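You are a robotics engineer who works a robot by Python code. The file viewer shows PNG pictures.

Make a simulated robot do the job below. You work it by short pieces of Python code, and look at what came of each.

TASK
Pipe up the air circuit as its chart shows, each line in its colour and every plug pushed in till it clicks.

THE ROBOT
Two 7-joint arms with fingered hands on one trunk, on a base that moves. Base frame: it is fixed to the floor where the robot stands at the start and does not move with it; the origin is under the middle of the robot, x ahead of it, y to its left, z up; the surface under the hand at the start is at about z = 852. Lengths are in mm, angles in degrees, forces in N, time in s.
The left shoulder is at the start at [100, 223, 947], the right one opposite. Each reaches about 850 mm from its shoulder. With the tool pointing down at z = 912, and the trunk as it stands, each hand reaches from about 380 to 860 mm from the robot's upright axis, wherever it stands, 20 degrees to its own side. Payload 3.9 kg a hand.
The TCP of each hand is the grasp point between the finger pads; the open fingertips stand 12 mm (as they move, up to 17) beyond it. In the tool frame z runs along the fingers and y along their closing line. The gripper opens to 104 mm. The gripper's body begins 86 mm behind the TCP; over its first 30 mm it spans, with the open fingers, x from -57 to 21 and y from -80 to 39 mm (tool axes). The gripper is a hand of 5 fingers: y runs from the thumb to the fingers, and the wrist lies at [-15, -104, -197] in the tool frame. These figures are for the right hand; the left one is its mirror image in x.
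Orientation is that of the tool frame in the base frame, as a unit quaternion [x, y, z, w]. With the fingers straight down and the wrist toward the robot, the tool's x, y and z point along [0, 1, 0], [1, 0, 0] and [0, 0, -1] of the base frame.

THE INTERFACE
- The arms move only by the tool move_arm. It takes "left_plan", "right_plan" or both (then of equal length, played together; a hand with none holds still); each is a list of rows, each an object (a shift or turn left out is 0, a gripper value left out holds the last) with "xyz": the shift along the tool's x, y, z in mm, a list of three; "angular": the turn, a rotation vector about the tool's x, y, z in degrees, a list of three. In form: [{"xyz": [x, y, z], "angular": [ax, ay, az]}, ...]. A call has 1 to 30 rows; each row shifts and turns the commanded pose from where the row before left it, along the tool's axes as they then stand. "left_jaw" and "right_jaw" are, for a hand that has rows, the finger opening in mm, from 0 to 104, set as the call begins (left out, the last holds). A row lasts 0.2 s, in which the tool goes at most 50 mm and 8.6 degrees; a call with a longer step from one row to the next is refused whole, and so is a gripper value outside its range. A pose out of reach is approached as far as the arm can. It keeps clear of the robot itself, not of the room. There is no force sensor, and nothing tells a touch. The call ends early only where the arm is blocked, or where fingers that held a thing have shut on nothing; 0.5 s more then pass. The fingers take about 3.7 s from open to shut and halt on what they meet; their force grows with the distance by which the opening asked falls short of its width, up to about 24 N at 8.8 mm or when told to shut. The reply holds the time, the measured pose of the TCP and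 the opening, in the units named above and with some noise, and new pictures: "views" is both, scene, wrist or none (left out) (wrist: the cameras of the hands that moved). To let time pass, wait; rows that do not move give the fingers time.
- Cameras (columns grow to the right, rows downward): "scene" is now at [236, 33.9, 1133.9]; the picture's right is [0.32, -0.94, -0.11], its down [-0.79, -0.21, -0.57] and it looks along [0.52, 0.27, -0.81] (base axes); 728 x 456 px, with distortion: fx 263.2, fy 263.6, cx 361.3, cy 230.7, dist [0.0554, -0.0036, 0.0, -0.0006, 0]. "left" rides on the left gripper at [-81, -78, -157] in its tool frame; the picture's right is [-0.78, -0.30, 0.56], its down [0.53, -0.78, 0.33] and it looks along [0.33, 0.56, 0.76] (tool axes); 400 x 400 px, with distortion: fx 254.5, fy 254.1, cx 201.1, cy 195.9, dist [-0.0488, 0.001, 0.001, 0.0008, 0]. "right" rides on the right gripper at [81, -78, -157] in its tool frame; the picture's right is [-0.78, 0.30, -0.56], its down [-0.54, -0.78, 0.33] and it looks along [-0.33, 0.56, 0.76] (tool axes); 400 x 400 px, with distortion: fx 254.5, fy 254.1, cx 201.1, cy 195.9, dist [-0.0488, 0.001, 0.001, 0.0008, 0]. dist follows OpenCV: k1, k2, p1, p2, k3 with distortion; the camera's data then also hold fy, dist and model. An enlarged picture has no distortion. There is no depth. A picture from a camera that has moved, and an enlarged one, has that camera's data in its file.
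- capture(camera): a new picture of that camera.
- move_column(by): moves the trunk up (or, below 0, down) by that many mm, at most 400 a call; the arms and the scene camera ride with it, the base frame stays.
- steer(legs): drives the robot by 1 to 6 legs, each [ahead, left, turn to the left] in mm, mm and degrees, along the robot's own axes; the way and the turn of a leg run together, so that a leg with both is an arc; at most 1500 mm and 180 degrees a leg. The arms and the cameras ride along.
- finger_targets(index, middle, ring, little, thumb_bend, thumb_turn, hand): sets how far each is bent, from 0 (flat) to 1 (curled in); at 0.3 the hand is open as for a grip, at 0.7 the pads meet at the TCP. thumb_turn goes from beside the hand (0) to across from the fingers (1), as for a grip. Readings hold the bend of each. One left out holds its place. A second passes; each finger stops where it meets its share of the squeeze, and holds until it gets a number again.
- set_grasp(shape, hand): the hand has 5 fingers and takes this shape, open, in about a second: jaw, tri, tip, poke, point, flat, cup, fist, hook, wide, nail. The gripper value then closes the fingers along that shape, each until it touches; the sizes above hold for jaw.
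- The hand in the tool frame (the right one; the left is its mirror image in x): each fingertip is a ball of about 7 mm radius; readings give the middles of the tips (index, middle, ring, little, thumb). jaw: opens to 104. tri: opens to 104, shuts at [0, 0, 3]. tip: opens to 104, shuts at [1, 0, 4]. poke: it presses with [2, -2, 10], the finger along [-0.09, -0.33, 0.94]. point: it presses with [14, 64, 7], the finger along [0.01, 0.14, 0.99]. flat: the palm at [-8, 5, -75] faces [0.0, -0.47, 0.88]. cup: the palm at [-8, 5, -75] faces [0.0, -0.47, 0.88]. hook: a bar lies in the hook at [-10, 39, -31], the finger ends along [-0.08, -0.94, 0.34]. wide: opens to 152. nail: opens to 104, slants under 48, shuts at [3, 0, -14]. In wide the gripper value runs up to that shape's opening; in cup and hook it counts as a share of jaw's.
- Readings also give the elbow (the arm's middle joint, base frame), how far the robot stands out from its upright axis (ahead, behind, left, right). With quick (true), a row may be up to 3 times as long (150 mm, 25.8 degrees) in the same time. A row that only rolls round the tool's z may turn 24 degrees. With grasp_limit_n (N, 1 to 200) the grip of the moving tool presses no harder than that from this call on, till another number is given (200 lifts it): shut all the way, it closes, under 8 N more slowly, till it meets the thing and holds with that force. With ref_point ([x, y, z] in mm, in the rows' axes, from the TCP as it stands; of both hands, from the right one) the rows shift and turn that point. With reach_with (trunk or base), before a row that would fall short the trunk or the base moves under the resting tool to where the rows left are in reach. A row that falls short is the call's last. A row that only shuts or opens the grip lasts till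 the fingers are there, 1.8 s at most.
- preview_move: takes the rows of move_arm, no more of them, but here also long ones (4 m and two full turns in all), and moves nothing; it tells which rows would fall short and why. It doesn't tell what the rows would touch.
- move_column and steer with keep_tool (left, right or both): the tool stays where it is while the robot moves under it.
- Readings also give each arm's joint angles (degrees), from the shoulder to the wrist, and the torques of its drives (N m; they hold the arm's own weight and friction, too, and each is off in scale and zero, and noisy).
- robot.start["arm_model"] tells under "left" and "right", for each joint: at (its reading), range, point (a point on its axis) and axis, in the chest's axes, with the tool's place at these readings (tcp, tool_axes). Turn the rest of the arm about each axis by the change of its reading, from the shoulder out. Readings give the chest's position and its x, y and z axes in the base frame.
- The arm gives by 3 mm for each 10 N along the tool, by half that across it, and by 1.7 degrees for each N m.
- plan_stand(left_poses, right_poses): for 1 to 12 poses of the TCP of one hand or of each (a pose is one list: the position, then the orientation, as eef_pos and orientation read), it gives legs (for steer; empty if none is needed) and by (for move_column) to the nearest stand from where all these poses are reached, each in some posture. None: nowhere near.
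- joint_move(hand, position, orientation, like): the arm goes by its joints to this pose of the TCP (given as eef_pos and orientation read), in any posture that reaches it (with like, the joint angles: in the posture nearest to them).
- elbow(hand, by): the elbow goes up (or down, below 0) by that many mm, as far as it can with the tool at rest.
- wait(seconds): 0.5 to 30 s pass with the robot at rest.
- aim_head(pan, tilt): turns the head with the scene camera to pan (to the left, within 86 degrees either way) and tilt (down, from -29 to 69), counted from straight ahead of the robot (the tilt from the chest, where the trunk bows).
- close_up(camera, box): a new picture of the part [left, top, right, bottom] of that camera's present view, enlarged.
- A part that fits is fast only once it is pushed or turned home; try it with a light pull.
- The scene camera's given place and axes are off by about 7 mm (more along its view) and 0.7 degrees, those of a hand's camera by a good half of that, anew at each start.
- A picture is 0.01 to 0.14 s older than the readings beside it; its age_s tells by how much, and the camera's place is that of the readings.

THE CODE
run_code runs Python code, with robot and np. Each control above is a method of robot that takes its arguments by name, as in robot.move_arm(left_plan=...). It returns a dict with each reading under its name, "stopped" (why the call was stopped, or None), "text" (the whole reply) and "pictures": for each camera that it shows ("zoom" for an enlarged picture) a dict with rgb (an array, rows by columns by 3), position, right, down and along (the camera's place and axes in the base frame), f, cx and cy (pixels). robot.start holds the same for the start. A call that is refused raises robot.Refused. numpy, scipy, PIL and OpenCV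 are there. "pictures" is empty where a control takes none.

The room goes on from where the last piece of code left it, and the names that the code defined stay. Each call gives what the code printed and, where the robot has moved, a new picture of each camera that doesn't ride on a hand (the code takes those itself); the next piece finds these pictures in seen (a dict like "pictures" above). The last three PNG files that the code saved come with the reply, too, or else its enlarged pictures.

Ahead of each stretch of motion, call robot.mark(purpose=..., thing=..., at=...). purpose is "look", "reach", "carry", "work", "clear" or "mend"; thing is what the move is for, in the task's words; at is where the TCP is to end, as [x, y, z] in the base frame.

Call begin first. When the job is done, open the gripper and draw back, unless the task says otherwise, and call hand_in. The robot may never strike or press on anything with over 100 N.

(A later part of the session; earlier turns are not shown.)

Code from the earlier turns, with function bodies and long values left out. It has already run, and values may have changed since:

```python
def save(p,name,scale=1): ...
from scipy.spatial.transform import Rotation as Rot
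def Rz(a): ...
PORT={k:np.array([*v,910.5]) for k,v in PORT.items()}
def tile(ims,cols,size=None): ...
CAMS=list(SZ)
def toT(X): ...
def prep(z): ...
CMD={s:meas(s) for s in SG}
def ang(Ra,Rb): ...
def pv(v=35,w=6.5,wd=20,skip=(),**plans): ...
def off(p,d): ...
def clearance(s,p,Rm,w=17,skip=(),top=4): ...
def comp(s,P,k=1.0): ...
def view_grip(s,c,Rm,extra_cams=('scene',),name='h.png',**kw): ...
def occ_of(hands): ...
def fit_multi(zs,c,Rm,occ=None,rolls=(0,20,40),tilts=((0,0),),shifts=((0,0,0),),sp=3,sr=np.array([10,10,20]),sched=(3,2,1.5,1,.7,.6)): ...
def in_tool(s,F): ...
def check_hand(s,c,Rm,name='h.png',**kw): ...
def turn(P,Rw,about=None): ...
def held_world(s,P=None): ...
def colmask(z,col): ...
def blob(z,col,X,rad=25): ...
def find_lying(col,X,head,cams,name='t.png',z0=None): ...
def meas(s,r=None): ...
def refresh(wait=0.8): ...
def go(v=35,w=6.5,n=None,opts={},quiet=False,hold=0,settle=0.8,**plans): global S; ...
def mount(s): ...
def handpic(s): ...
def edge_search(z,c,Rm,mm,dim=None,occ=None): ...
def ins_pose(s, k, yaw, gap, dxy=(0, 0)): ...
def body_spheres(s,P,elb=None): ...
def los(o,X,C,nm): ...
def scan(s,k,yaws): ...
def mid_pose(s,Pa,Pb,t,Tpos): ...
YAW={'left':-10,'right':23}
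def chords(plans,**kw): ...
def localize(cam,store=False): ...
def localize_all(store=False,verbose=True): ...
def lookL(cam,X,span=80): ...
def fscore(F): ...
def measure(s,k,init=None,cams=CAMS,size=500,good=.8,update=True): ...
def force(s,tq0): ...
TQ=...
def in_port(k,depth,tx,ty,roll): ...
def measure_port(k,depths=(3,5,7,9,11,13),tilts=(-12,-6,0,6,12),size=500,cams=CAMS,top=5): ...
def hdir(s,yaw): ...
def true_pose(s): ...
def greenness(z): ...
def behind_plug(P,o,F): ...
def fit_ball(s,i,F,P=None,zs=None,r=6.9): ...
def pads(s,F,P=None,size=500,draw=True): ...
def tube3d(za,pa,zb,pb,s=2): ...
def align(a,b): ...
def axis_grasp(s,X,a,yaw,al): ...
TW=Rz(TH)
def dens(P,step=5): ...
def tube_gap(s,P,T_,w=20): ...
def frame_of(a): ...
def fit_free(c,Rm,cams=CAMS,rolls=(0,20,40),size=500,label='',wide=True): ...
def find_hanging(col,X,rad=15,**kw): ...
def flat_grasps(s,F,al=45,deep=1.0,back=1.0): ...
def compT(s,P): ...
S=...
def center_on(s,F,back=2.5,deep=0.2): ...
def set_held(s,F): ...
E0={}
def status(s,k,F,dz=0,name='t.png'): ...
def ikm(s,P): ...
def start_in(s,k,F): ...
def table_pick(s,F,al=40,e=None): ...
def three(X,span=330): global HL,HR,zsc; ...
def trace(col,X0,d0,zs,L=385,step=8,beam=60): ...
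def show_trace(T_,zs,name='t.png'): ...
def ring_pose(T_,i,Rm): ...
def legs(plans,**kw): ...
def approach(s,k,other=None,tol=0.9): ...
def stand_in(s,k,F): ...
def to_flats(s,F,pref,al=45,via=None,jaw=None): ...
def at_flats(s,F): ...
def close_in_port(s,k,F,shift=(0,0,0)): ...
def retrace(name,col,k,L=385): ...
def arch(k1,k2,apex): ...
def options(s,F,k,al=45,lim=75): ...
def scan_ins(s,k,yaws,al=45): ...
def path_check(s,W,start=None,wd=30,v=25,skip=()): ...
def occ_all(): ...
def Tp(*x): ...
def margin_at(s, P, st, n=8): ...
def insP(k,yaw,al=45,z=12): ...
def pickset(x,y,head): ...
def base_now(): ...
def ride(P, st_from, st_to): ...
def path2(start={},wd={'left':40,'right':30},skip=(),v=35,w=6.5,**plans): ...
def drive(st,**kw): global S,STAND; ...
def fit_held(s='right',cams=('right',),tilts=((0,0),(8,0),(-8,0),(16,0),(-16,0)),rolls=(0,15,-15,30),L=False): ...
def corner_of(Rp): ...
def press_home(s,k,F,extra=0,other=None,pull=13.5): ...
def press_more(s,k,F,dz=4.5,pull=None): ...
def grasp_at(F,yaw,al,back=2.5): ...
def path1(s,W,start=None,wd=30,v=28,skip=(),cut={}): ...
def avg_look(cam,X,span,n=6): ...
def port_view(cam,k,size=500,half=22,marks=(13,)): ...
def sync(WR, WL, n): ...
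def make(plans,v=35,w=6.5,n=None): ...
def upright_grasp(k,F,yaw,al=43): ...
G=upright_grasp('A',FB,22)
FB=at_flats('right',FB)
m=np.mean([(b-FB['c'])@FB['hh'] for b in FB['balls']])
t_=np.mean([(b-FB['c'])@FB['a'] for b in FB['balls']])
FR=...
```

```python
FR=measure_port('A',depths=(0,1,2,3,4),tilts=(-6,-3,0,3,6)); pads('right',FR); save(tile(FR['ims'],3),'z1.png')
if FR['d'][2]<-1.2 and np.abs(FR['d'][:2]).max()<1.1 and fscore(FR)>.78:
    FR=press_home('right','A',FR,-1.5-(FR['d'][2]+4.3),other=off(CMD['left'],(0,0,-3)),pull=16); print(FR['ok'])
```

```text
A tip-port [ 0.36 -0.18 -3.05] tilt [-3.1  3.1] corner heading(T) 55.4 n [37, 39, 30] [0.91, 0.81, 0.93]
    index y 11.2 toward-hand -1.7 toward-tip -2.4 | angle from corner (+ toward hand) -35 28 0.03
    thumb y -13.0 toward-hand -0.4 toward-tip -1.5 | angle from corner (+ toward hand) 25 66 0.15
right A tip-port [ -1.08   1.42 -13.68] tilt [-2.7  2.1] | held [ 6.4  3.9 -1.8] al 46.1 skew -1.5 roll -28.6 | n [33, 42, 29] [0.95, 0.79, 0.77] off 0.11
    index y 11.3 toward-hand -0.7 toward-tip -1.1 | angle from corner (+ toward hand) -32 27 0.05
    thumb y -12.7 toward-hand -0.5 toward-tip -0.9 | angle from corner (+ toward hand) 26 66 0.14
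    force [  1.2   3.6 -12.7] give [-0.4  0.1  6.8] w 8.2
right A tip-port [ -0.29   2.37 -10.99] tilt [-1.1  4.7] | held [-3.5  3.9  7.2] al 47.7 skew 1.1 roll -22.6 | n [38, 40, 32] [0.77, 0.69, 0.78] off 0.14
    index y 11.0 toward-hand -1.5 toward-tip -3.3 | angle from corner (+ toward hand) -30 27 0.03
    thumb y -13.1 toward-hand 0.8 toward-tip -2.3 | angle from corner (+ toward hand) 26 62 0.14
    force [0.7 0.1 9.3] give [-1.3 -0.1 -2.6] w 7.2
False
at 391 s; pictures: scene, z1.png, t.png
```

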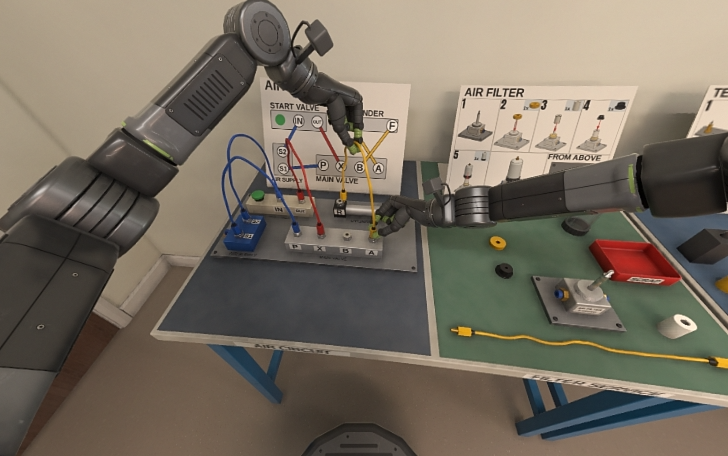

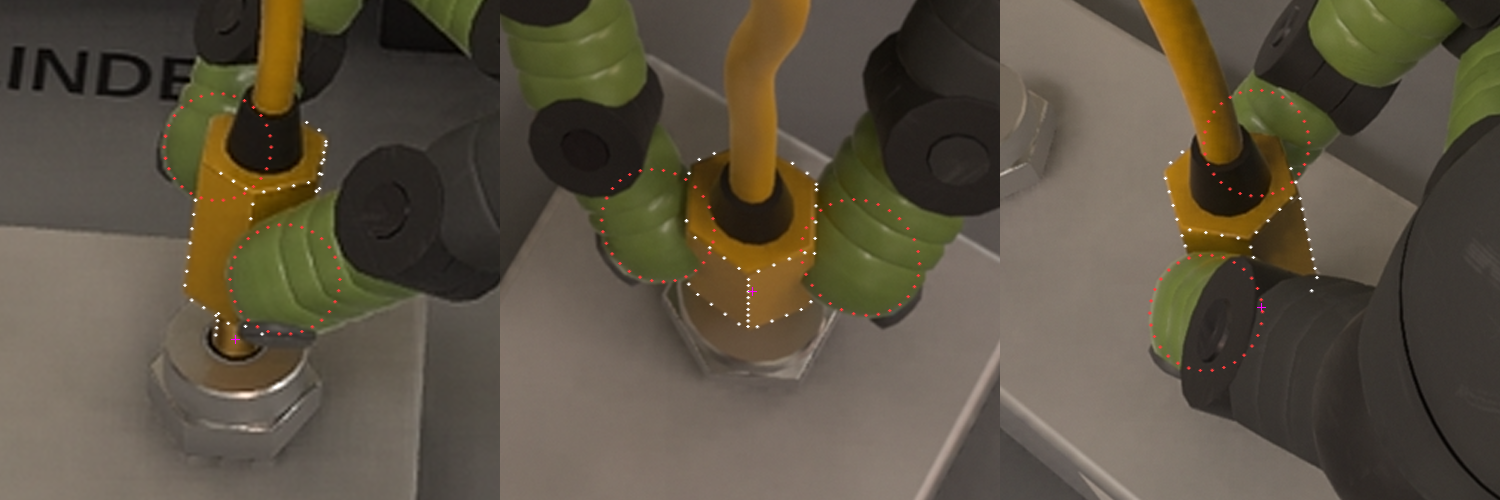

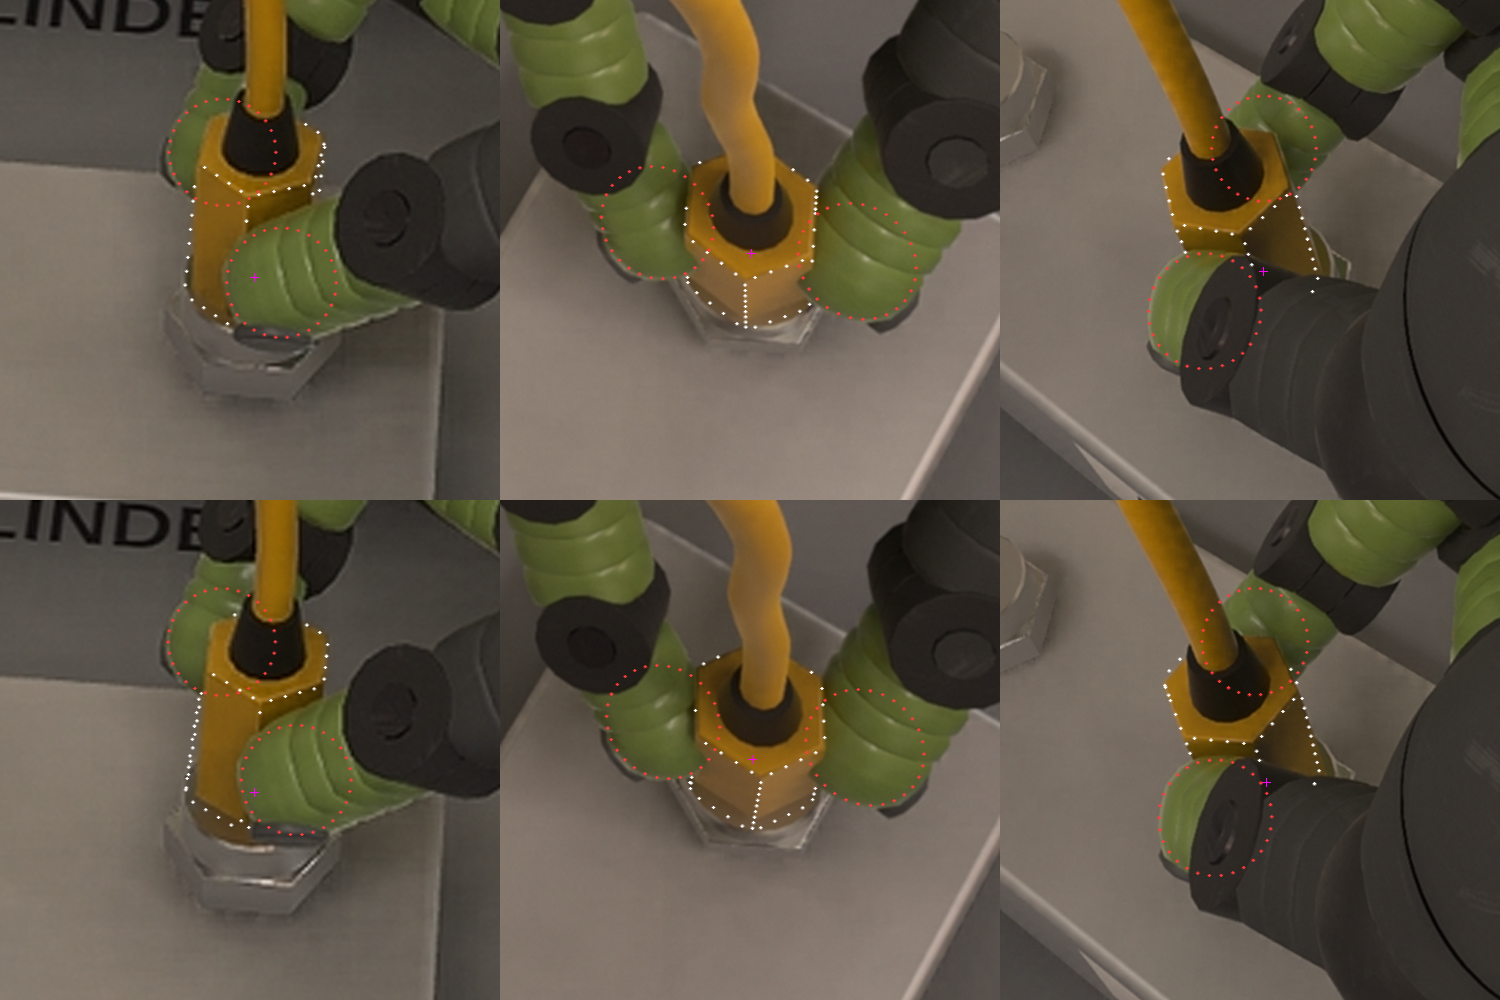

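```python
def measure_seat(k,cams=CAMS,size=500):
    # fit with the stem kept in the bore: depth, tilt and roll only
    zs=[prep(z) for z in (lookL(cam,PORT[k]+[0,0,12]) for cam in cams) if z is not None]; occ=occ_all()
    occ=occ[[min(np.linalg.norm(np.cross(o[:3]-PORT[k]-[0,0,15],(z['position']-PORT[k])/np.linalg.norm(z['position']-PORT[k]))) for z in zs)<o[3]+35 for o in occ]]
    if len(occ)==0: occ=None
    def pose(x):
        Rm=frame_of(np.array([np.radians(x[1]),np.radians(x[2]),-1]))@Rz(x[3]); a=Rm[:,2]; return PORT[k]-[0,0,x[0]/2]+a*(x[0]/2-25),Rm
    def sc(x,mm=.8):
        E=[edge_search(z,*pose(x),mm,None,occ) for z in zs]; return sum((e['w']*.5+.5*e['g0']*e['vis']).sum() for e in E)/(10+sum(e['vis'].sum() for e in E))
    C=sorted([(sc(x),x) for x in ([d,0,0,r] for d in np.arange(8,15.1,1) for r in range(0,60,10))],key=lambda c:-c[0])[:3]; out=[]
    for s0,x in C:
        x=np.array(x,float)
        for st in ([.6,2,2,4],[.3,1,1,2],[.15,.5,.5,1]):
            for it in range(6):
                cand=[(sc(x+sg*np.eye(4)[i]*st[i]),x+sg*np.eye(4)[i]*st[i]) for i in range(4) for sg in (1,-1)]; b=max(cand,key=lambda c:c[0])
                if b[0]<=s0: break
                s0,x=b
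        out.append((s0,x))
    s0,x=max(out,key=lambda c:c[0]); print(k,'depth %.2f tilt %.1f %.1f score %.2f'%(x[0],x[1],x[2],s0),[round(o[1][0],1) for o in out],len(zs)); return x
localize_all(verbose=False)
for k in ('A','X','P','OUT'): measure_seat(k)
save(tile([port_view('scene',k) for k in ('P','X','A','OUT')]+[port_view('right',k) for k in ('P','X','A','OUT')],4),'z1.png')
```

```text
A depth 10.70 tilt -0.5 1.5 score 0.81 [np.float64(10.8), np.float64(10.7), np.float64(10.8)] 3
X depth 10.40 tilt -0.5 -2.0 score 0.78 [np.float64(10.8), np.float64(10.5), np.float64(10.4)] 3
P depth 12.65 tilt 2.5 0.0 score 0.77 [np.float64(12.6), np.float64(12.6), np.float64(13.6)] 2
OUT depth 12.80 tilt 1.0 0.0 score 0.76 [np.float64(12.8), np.float64(12.8), np.float64(12.7)] 3
at 391 s; pictures: z1.png
```

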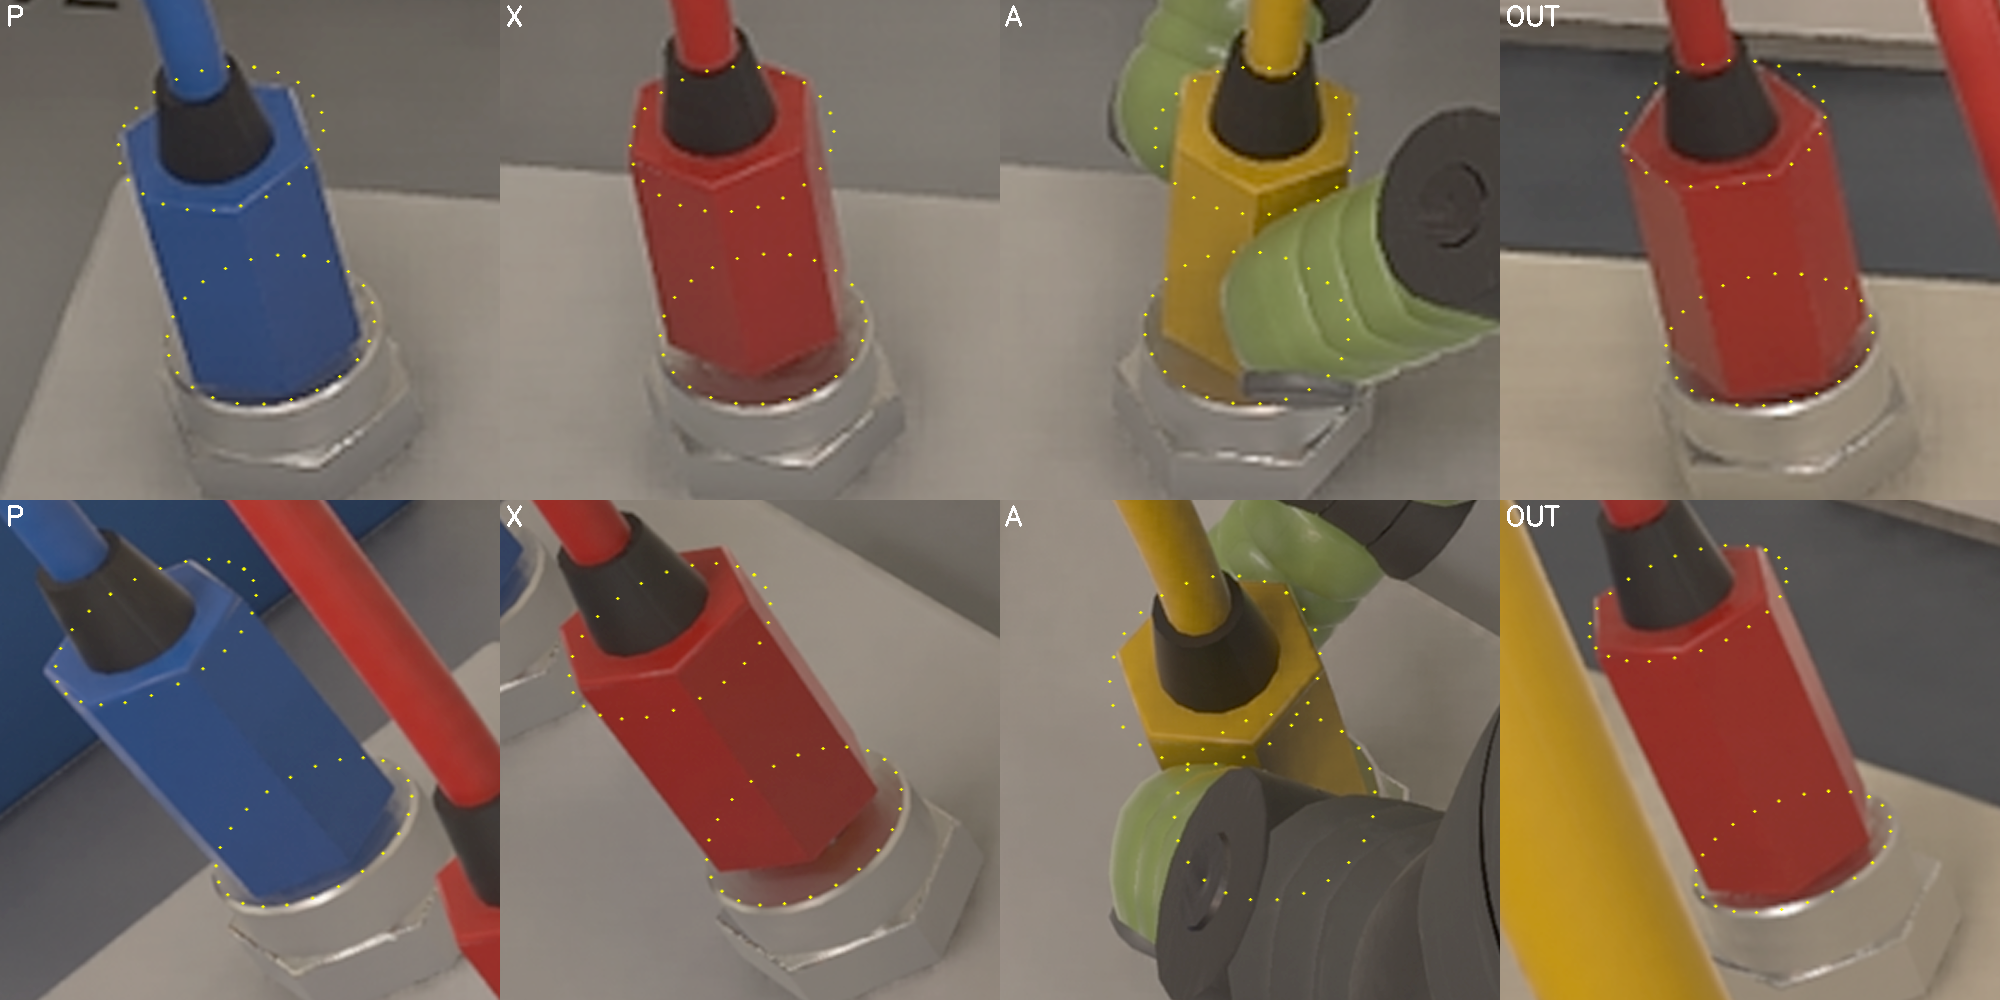

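```python
robot.mark(purpose='work',thing='light pull on the plug in A',at=(CMD['right'][0]+[0,0,5]).round().tolist())
go(right=[off(CMD['right'],(0,0,5))],n=3,settle=0.3,quiet=True)
localize_all(verbose=False)
FR=measure_port('A',depths=(4,5,6,7,8,9,10,11,12),tilts=(-4,0,4)); pads('right',FR); print('force',force('right',TQ['right']).round(1),'give',(true_pose('right')[0]-CMD['right'][0]-E0['right']).round(1), 'plug z - cmd z',(FR['c']-CMD['right'][0])[2].round(1))
measure_seat('A'); save(tile(FR['ims']+[port_view('scene','A')],4),'t.png')
```

```text
A tip-port [-3.8   0.64 -1.37] tilt [-7.2  2.3] corner heading(T) 48.6 n [41, 39, 29] [0.84, 0.8, 0.92]
    index y 11.1 toward-hand -0.3 toward-tip -2.3 | angle from corner (+ toward hand) 25 24 0.07
    thumb y -13.1 toward-hand -1.5 toward-tip -1.7 | angle from corner (+ toward hand) -33 72 0.22
force [ 0.4  0.1 -0. ] give [-1.2  0.1 -0.2] plug z - cmd z -3.0
A depth 8.80 tilt 0.5 -0.5 score 0.48 [np.float64(8.7), np.float64(8.8), np.float64(7.6)] 3
at 394 s; pictures: scene, t.png
```

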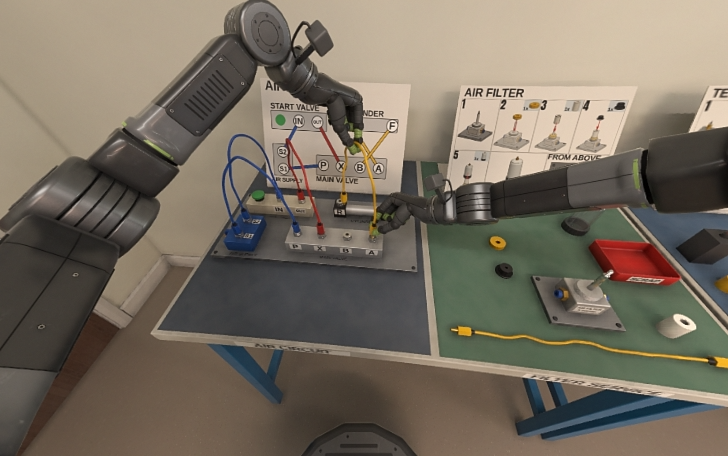

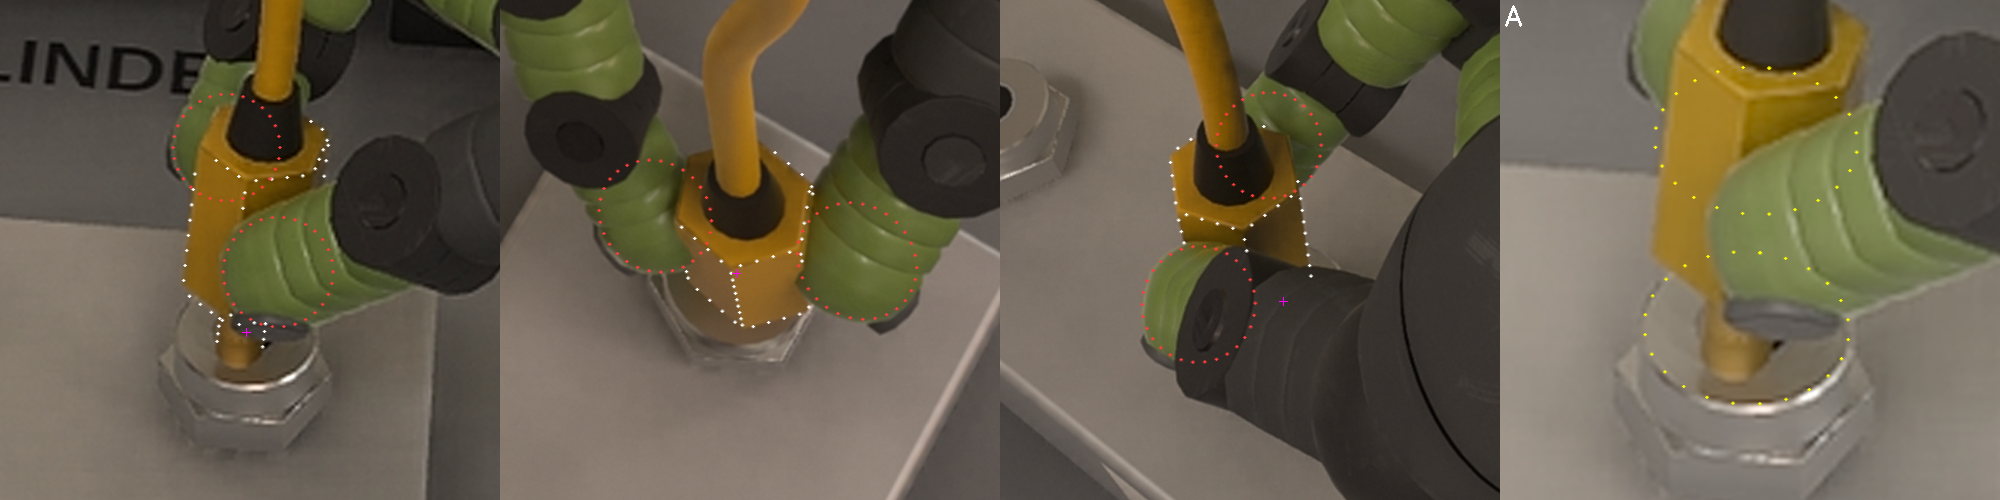

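```python
robot.mark(purpose='work',thing='yellow plug into A again',at=(CMD['right'][0]-[0,0,13]).round().tolist())
FR['c']=FR['c']+[0,0,-1]; set_held('right',FR)
I=ins_pose('right','A',22,5); print(toT(I[0]-CMD['right'][0]),ang(I[1],CMD['right'][1]))
go(right=[off(CMD['right'],(0,0,5)),(I[0],mid_pose('right',CMD['right'],I,.6,(0,0,0))[1])],n=4,settle=0.4)
localize_all(verbose=False); FR=measure('right','A',good=.86); pads('right',FR); ims=FR['ims']
FR=approach('right','A'); pads('right',FR); save(tile(ims+FR['ims'],3),'t.png')
```

```text
[0.2  0.5  7.52] 7.5412445014471645
right at [491.8 459.5 943.7] err [2.5 0.6 1.2] (reply [2.6 1.5 0.2] ) rot [ 0.7 -0.1 -0. ] w 7.7 q [ 109   35 -134   97 -129   -5  -77] elb [ 320   66 1240]
right A tip-port [ 3.44 -0.34  5.08] tilt [6.5 2. ] | held [-2.2  3.   3.6] al 45.1 skew 3.5 roll -22.8 | n [36, 38, 26] [0.89, 0.79, 0.96] off 0.14
    index y 11.6 toward-hand -1.9 toward-tip -2.5 | angle from corner (+ toward hand) -32 29 0.04
    thumb y -12.4 toward-hand 0.2 toward-tip -2.1 | angle from corner (+ toward hand) 24 61 0.13
right A tip-port [-4.34  1.16  3.83] tilt [-7.8 -1.3] | held [0.1 2.8 4. ] al 47.3 skew -4.1 roll 26.7 | n [54, 38, 26] [0.86, 0.79, 0.88] off 0.22
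right A tip-port [0.3  0.3  3.59] tilt [-6.7 -0.9] | held [-0.3  3.4  3.9] al 47.2 skew -3.0 roll 28.5 | n [51, 39, 28] [0.87, 0.79, 0.88] off 0.13
    index y 11.1 toward-hand -0.5 toward-tip -2.3 | angle from corner (+ toward hand) 26 22 0.06
    thumb y -13.0 toward-hand -1.3 toward-tip -2.1 | angle from corner (+ toward hand) -34 70 0.19
at 398 s; pictures: scene, t.png
```

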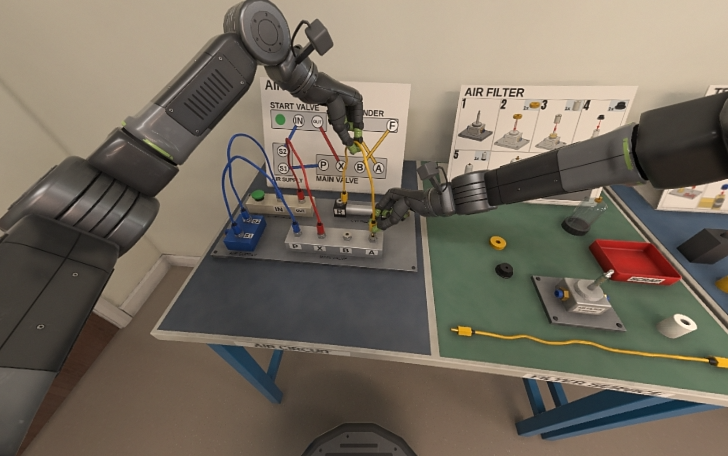

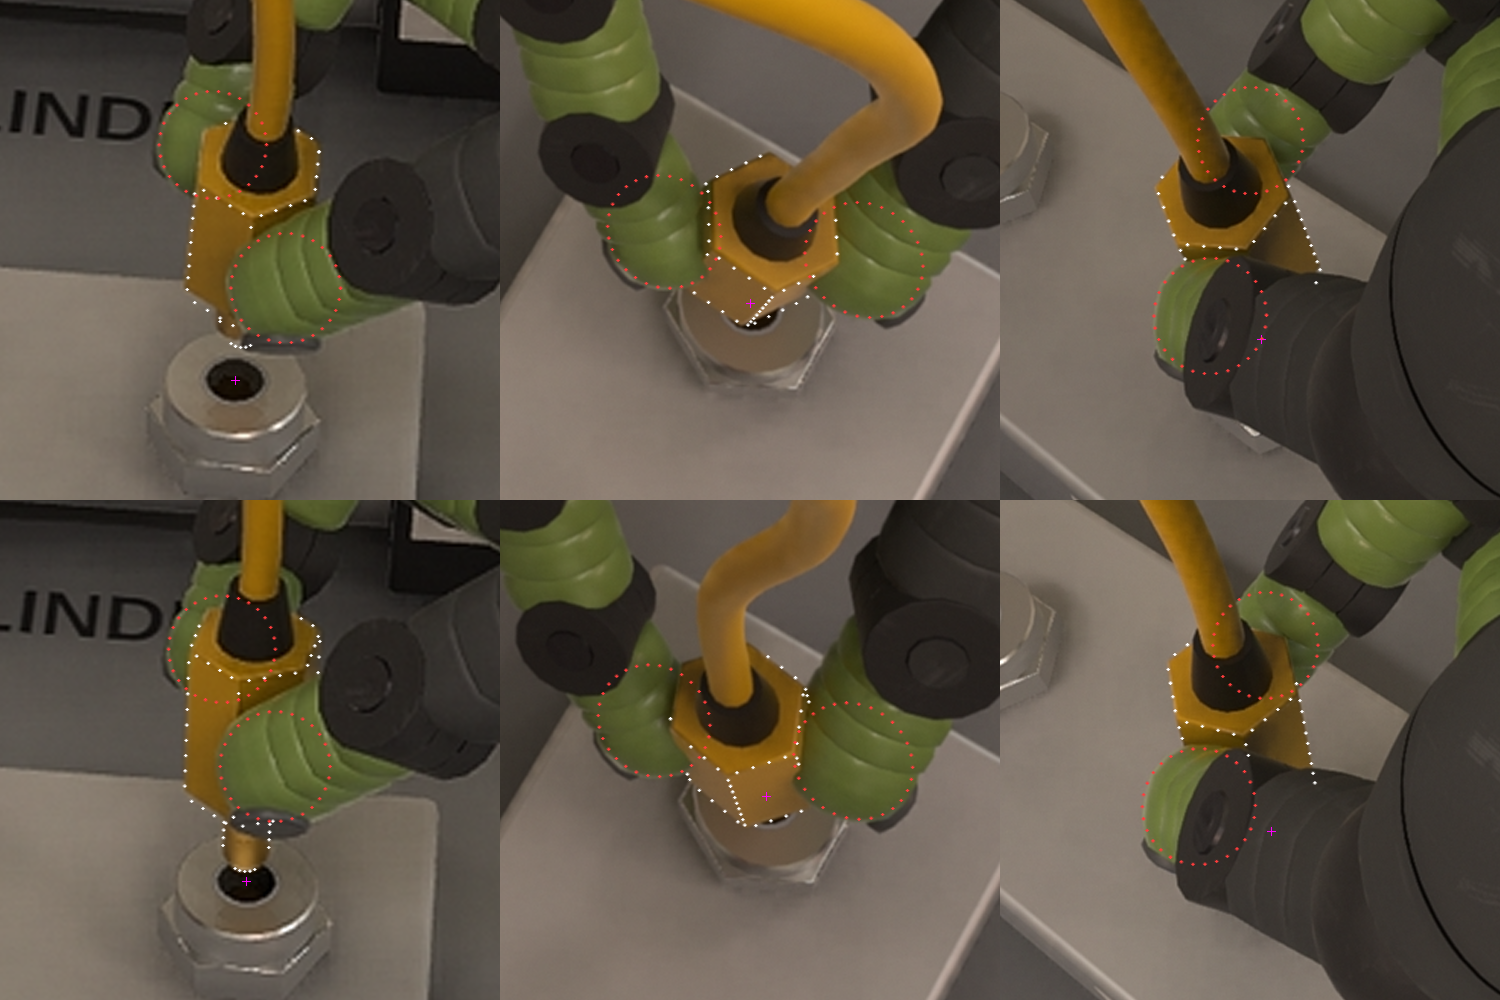

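```python
def port_status(k,depths,tilts=(-6,-3,0,3,6),s='right'):
    localize_all(verbose=False); F=measure_port(k,depths=depths,tilts=tilts); pads(s,F); F['rel']=(F['c']-CMD[s][0])[2]
    print('    force',force(s,TQ[s]).round(1),'give',(true_pose(s)[0]-CMD[s][0]-E0[s]).round(1),'plug z - cmd z',F['rel'].round(1),'centre',(F['c']-PORT[k])[:2].round(2)); return F
TQ['right']=np.array(S['right_joint torques']); E0['right']=true_pose('right')[0]-CMD['right'][0]
d=FR['d']; P1=(CMD['right'][0]-np.r_[.7*d[:2],d[2]-.5],CMD['right'][1]); P2=(P1[0]-[0,0,4],P1[1])
Rf=align(FR['a'],np.array([0,0,-1.])); P3=turn((P1[0]-[0,0,6.5],P1[1]),Rf,about=PORT['A']-[0,0,3])
Rh=Rot.from_rotvec(-.4*Rot.from_matrix(Rf).as_rotvec()).as_matrix(); P3=turn(P3,Rh)
go(right=[P1,P2,P3],n=7,settle=0.3)
FR=port_status('A',(0,2,3,4,5,6)); save(tile(FR['ims'],3),'t.png')
```

```text
right at [492.9 461.1 932. ] err [3.3 2.3 1.5] (reply [3.1 2.5 1. ] ) rot [ 0.7  0.1 -0.1] w 7.4 q [ 110   32 -138   95 -132   -7  -70] elb [ 324   84 1250]
A tip-port [ 0.07 -0.07 -4.92] tilt [-1.3 -0.2] corner heading(T) 49.9 n [34, 39, 35] [0.91, 0.83, 0.91]
    index y 11.2 toward-hand -0.4 toward-tip -1.6 | angle from corner (+ toward hand) 26 23 0.04
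    thumb y -12.9 toward-hand -1.2 toward-tip -1.8 | angle from corner (+ toward hand) -33 71 0.13
    force [-1.   1.4 -3.7] give [ 0.5  0.9 -0.6] plug z - cmd z -1.8 centre [0.62 0.01]
at 400 s; pictures: scene, t.png
```

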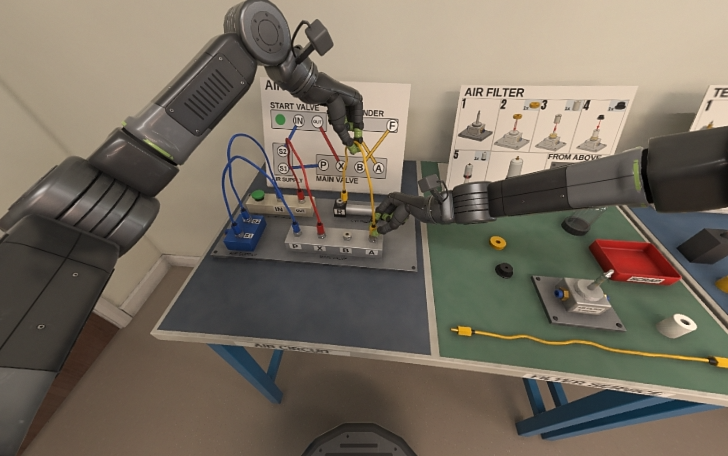

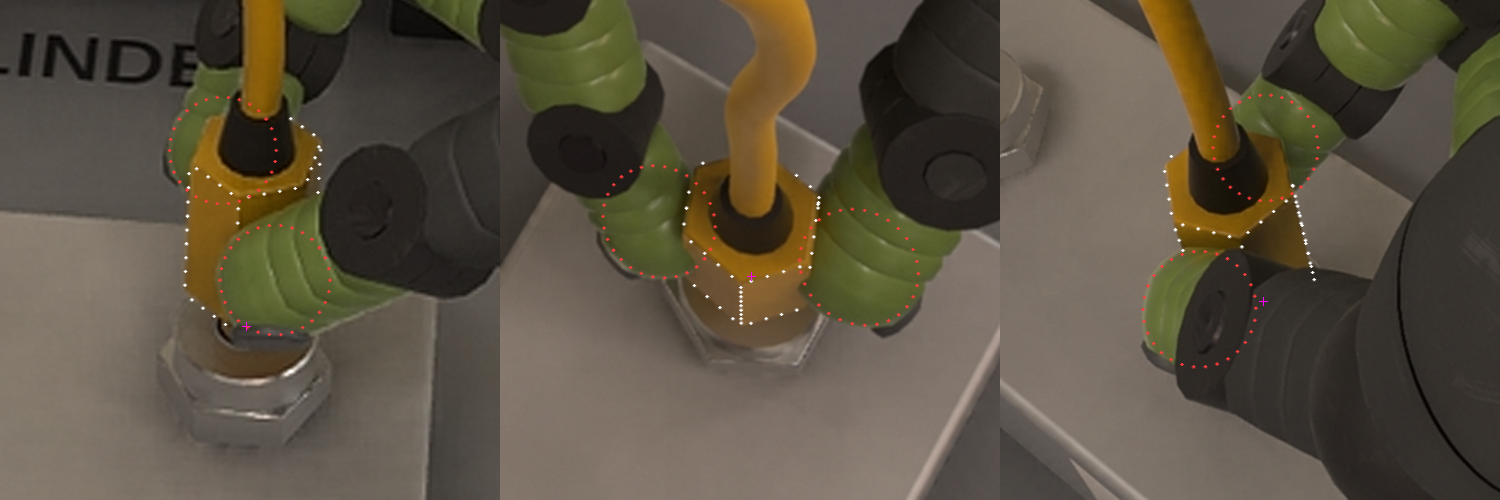

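```python
ims=[]
for dz in (9,7,7):
    e=np.r_[np.clip(PORT['A'][:2]-FR['c'][:2],-1.5,1.5),0]
    go(right=[(CMD['right'][0]+e-[0,0,dz],CMD['right'][1])],n=3,opts=dict(grasp_limit_n=24),settle=0.1,quiet=True)
    FR=port_status('A',(6,7,8,9,10,11,12,13,14),tilts=(-3,0,3)); ims.append(port_view('scene','A')); ims.append(FR['ims'][2])
    if np.mean([(b-FR['c'])@FR['a'] for b in FR['balls']])>4: break
measure_seat('A'); save(tile(ims[0::2]+ims[1::2],len(ims)//2),'t.png')
```

```text
A tip-port [ 0.14 -0.06 -9.34] tilt [-0.5 -1. ] corner heading(T) 50.6 n [33, 40, 34] [0.91, 0.83, 0.87]
    index y 11.0 toward-hand -0.5 toward-tip -1.0 | angle from corner (+ toward hand) 26 23 0.08
    thumb y -12.7 toward-hand -1.2 toward-tip -0.9 | angle from corner (+ toward hand) -34 67 0.14
    force [ -0.7   1.4 -11. ] give [0.6 0.8 4. ] plug z - cmd z 2.8 centre [0.35 0.36]
A tip-port [  0.14  -0.21 -13.75] tilt [-0.6 -0.5] corner heading(T) 50.6 n [33, 38, 33] [0.88, 0.77, 0.84]
    index y 11.0 toward-hand -0.5 toward-tip -0.8 | angle from corner (+ toward hand) 26 22 0.03
    thumb y -12.6 toward-hand -1.4 toward-tip -0.9 | angle from corner (+ toward hand) -35 68 0.16
    force [ -1.    0.5 -13.1] give [0.9 0.3 7.2] plug z - cmd z 5.4 centre [0.39 0.02]
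A tip-port [  0.2   -0.24 -13.75] tilt [-0.1 -0.6] corner heading(T) 49.6 n [36, 38, 35] [0.91, 0.81, 0.81]
    index y 11.1 toward-hand -0.5 toward-tip 0.5 | angle from corner (+ toward hand) 25 23 0.03
    thumb y -12.5 toward-hand -1.8 toward-tip -0.3 | angle from corner (+ toward hand) -36 68 0.16
    force [  0.6   5.8 -22.6] give [ 1.4 -0.4 12.1] plug z - cmd z 12.4 centre [0.24 0.02]
A depth 13.30 tilt 0.0 -0.5 score 0.80 [np.float64(13.3), np.float64(13.1), np.float64(13.1)] 3
at 403 s; pictures: scene, t.png
```

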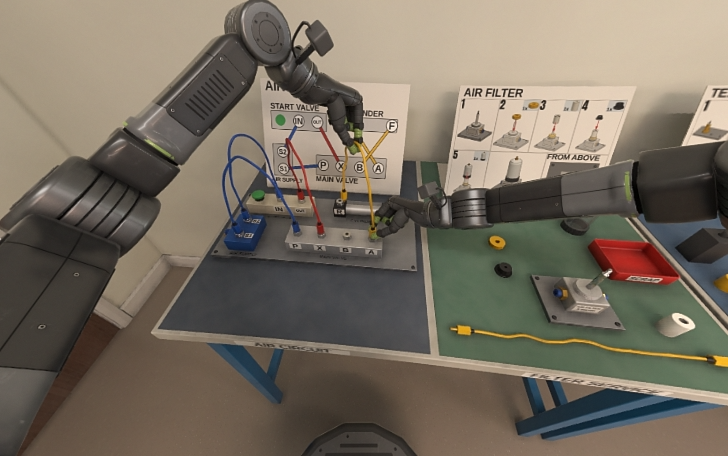

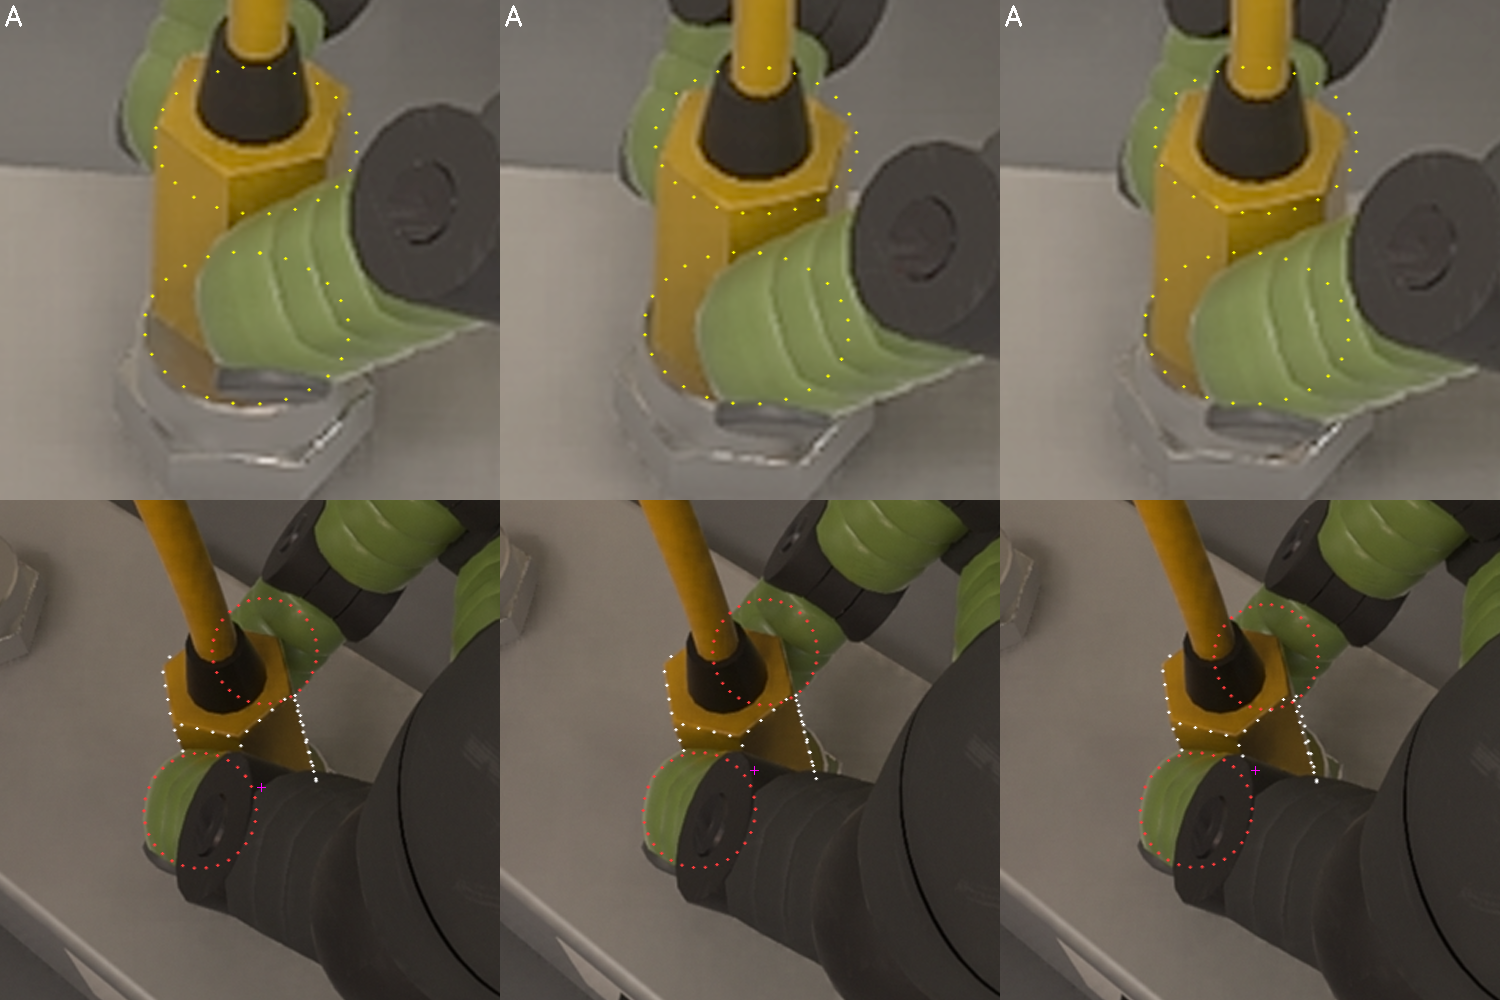

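```python
ims=[]
robot.mark(purpose='work',thing='light pull on the plug in A',at=(CMD['right'][0]+[0,0,19]).round().tolist())
for dz,n in ((17.5,5),(2.5,2),(2,2)):
    go(right=[(CMD['right'][0]+[.4*(n>2),0,dz],CMD['right'][1])],n=n,settle=0.2,quiet=True)
    FR=port_status('A',(9,10,11,12,13,14),tilts=(-3,0,3)); ims.append(port_view('scene','A')); ims.append(FR['ims'][2]); x=measure_seat('A')
    if x[0]<12.2: break
save(tile(ims[0::2]+ims[1::2],len(ims)//2),'t.png')
```

```text
A tip-port [ -0.76   1.95 -13.62] tilt [-1.4  3.7] corner heading(T) 52.1 n [34, 39, 26] [0.92, 0.82, 0.75]
    index y 11.0 toward-hand -0.3 toward-tip -1.7 | angle from corner (+ toward hand) -31 23 0.04
    thumb y -12.8 toward-hand -0.1 toward-tip -2.2 | angle from corner (+ toward hand) 30 66 0.16
    force [-1.3 -1.1  3.9] give [ 0.2  0.  -2.6] plug z - cmd z -5.0 centre [-0.16  0.34]
A depth 13.70 tilt 0.0 1.0 score 0.77 [np.float64(13.7), np.float64(13.2), np.float64(13.8)] 3
A tip-port [  0.28  -0.   -13.24] tilt [0.5 1.5] corner heading(T) 55.7 n [31, 36, 27] [0.9, 0.79, 0.89]
    index y 11.1 toward-hand -1.1 toward-tip -1.8 | angle from corner (+ toward hand) -32 25 0.03
    thumb y -12.7 toward-hand -0.1 toward-tip -2.0 | angle from corner (+ toward hand) 26 65 0.15
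    force [-0.8 -0.4  8.4] give [-0.1  0.2 -4.2] plug z - cmd z -7.1 centre [ 0.07 -0.67]
A depth 13.05 tilt 0.0 2.0 score 0.79 [np.float64(13.1), np.float64(13.0), np.float64(9.4)] 3
A tip-port [  0.3   -0.14 -10.52] tilt [0.1 0.4] corner heading(T) 54.9 n [31, 35, 29] [0.89, 0.8, 0.85]
    index y 11.0 toward-hand -1.0 toward-tip -2.0 | angle from corner (+ toward hand) -32 24 0.04
    thumb y -12.8 toward-hand -0.4 toward-tip -2.5 | angle from corner (+ toward hand) 25 66 0.15
    force [-0.3  0.8  8.4] give [ 0.   0.5 -3.5] plug z - cmd z -6.3 centre [ 0.25 -0.33]
A depth 9.75 tilt 0.0 1.0 score 0.79 [np.float64(9.9), np.float64(9.7), np.float64(9.8)] 3
at 406 s; pictures: scene, t.png
```

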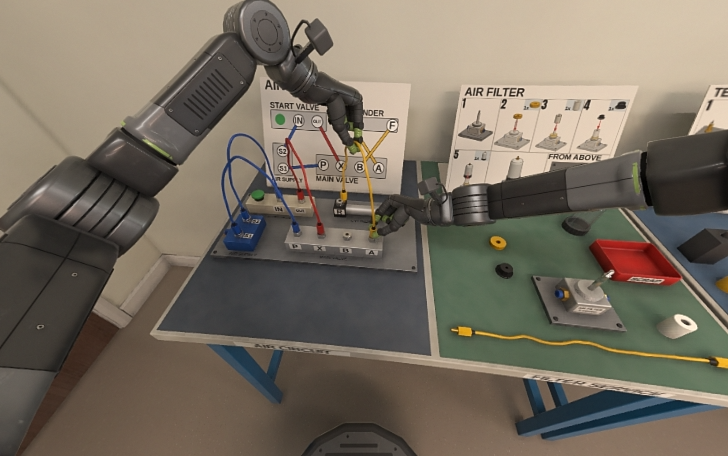

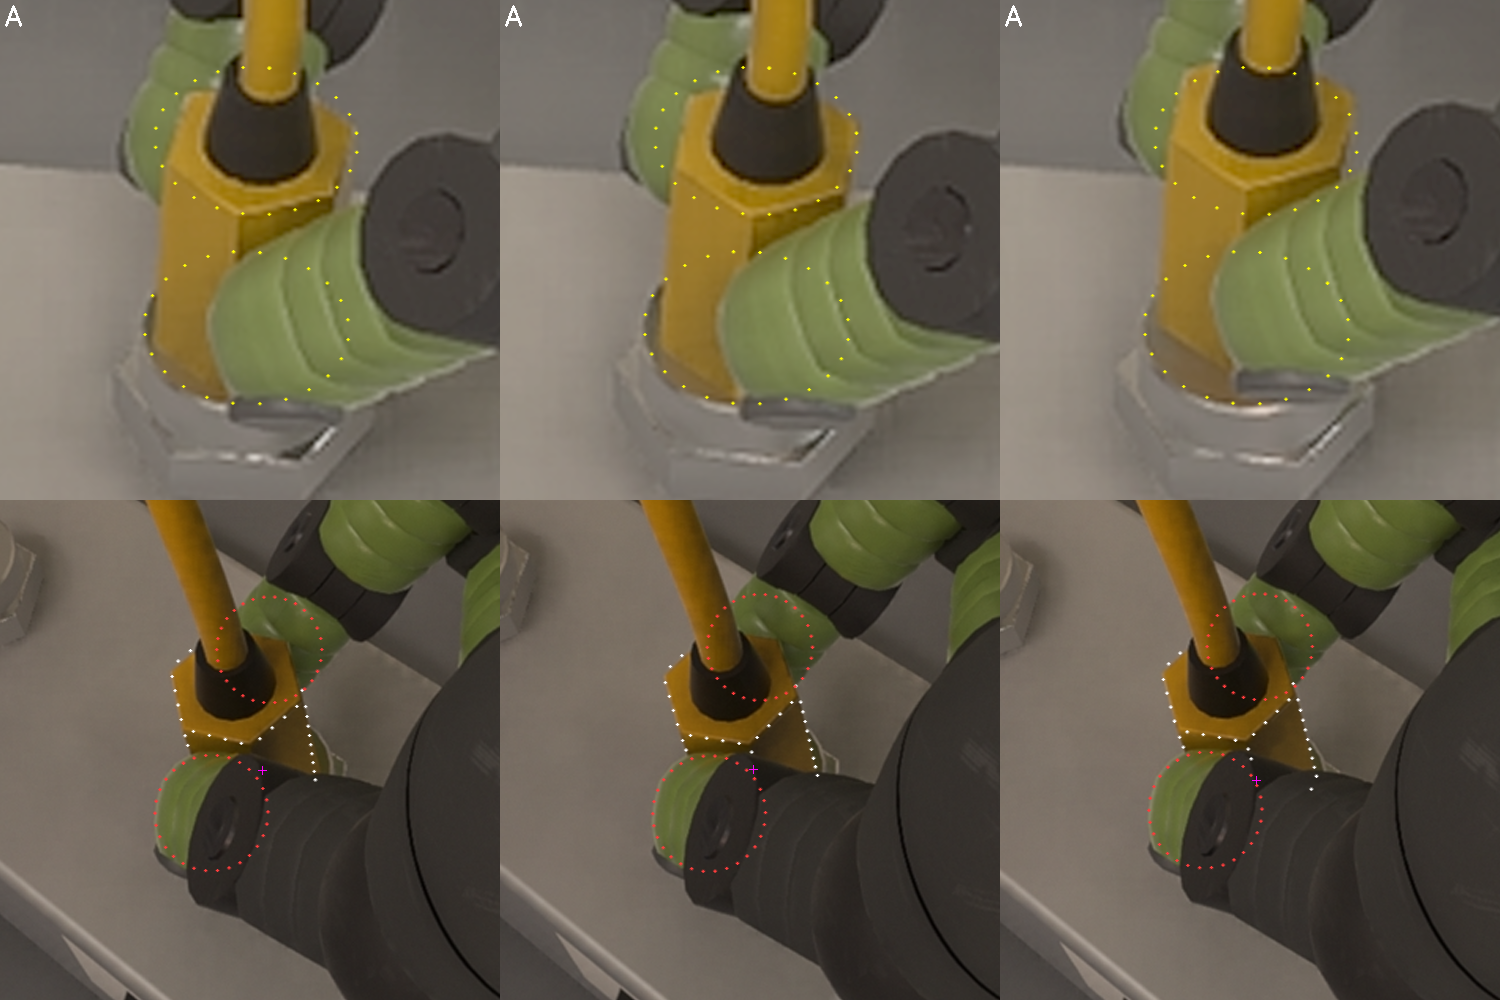

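```python
robot.mark(purpose='work',thing='yellow plug into A again',at=(CMD['right'][0]-[0,0,7]).round().tolist())
go(right=[(CMD['right'][0]+[0,0,13],CMD['right'][1])],n=3,settle=0.4)
localize_all(verbose=False); FR=measure('right','A',good=.86); pads('right',FR); save(tile(FR['ims'],3),'t.png')
```

```text
right at [491.  459.4 944.3] err [2.3 1.  1.9] (reply [2.2 0.9 0.5] ) rot [ 0.6 -0.  -0. ] w 7.5 q [ 113   32 -139   96 -131   -7  -69] elb [ 322   84 1259]
right A tip-port [-1.36 -0.99  6.06] tilt [-1.6 -0.8] | held [-0.3  3.1  3.5] al 46.3 skew -2.2 roll 29.9 | n [43, 36, 25] [0.87, 0.78, 0.92] off 0.12
    index y 10.9 toward-hand -0.7 toward-tip -1.8 | angle from corner (+ toward hand) 26 22 0.05
    thumb y -12.8 toward-hand -1.0 toward-tip -1.9 | angle from corner (+ toward hand) -34 68 0.17
at 411 s; pictures: scene, t.png
```

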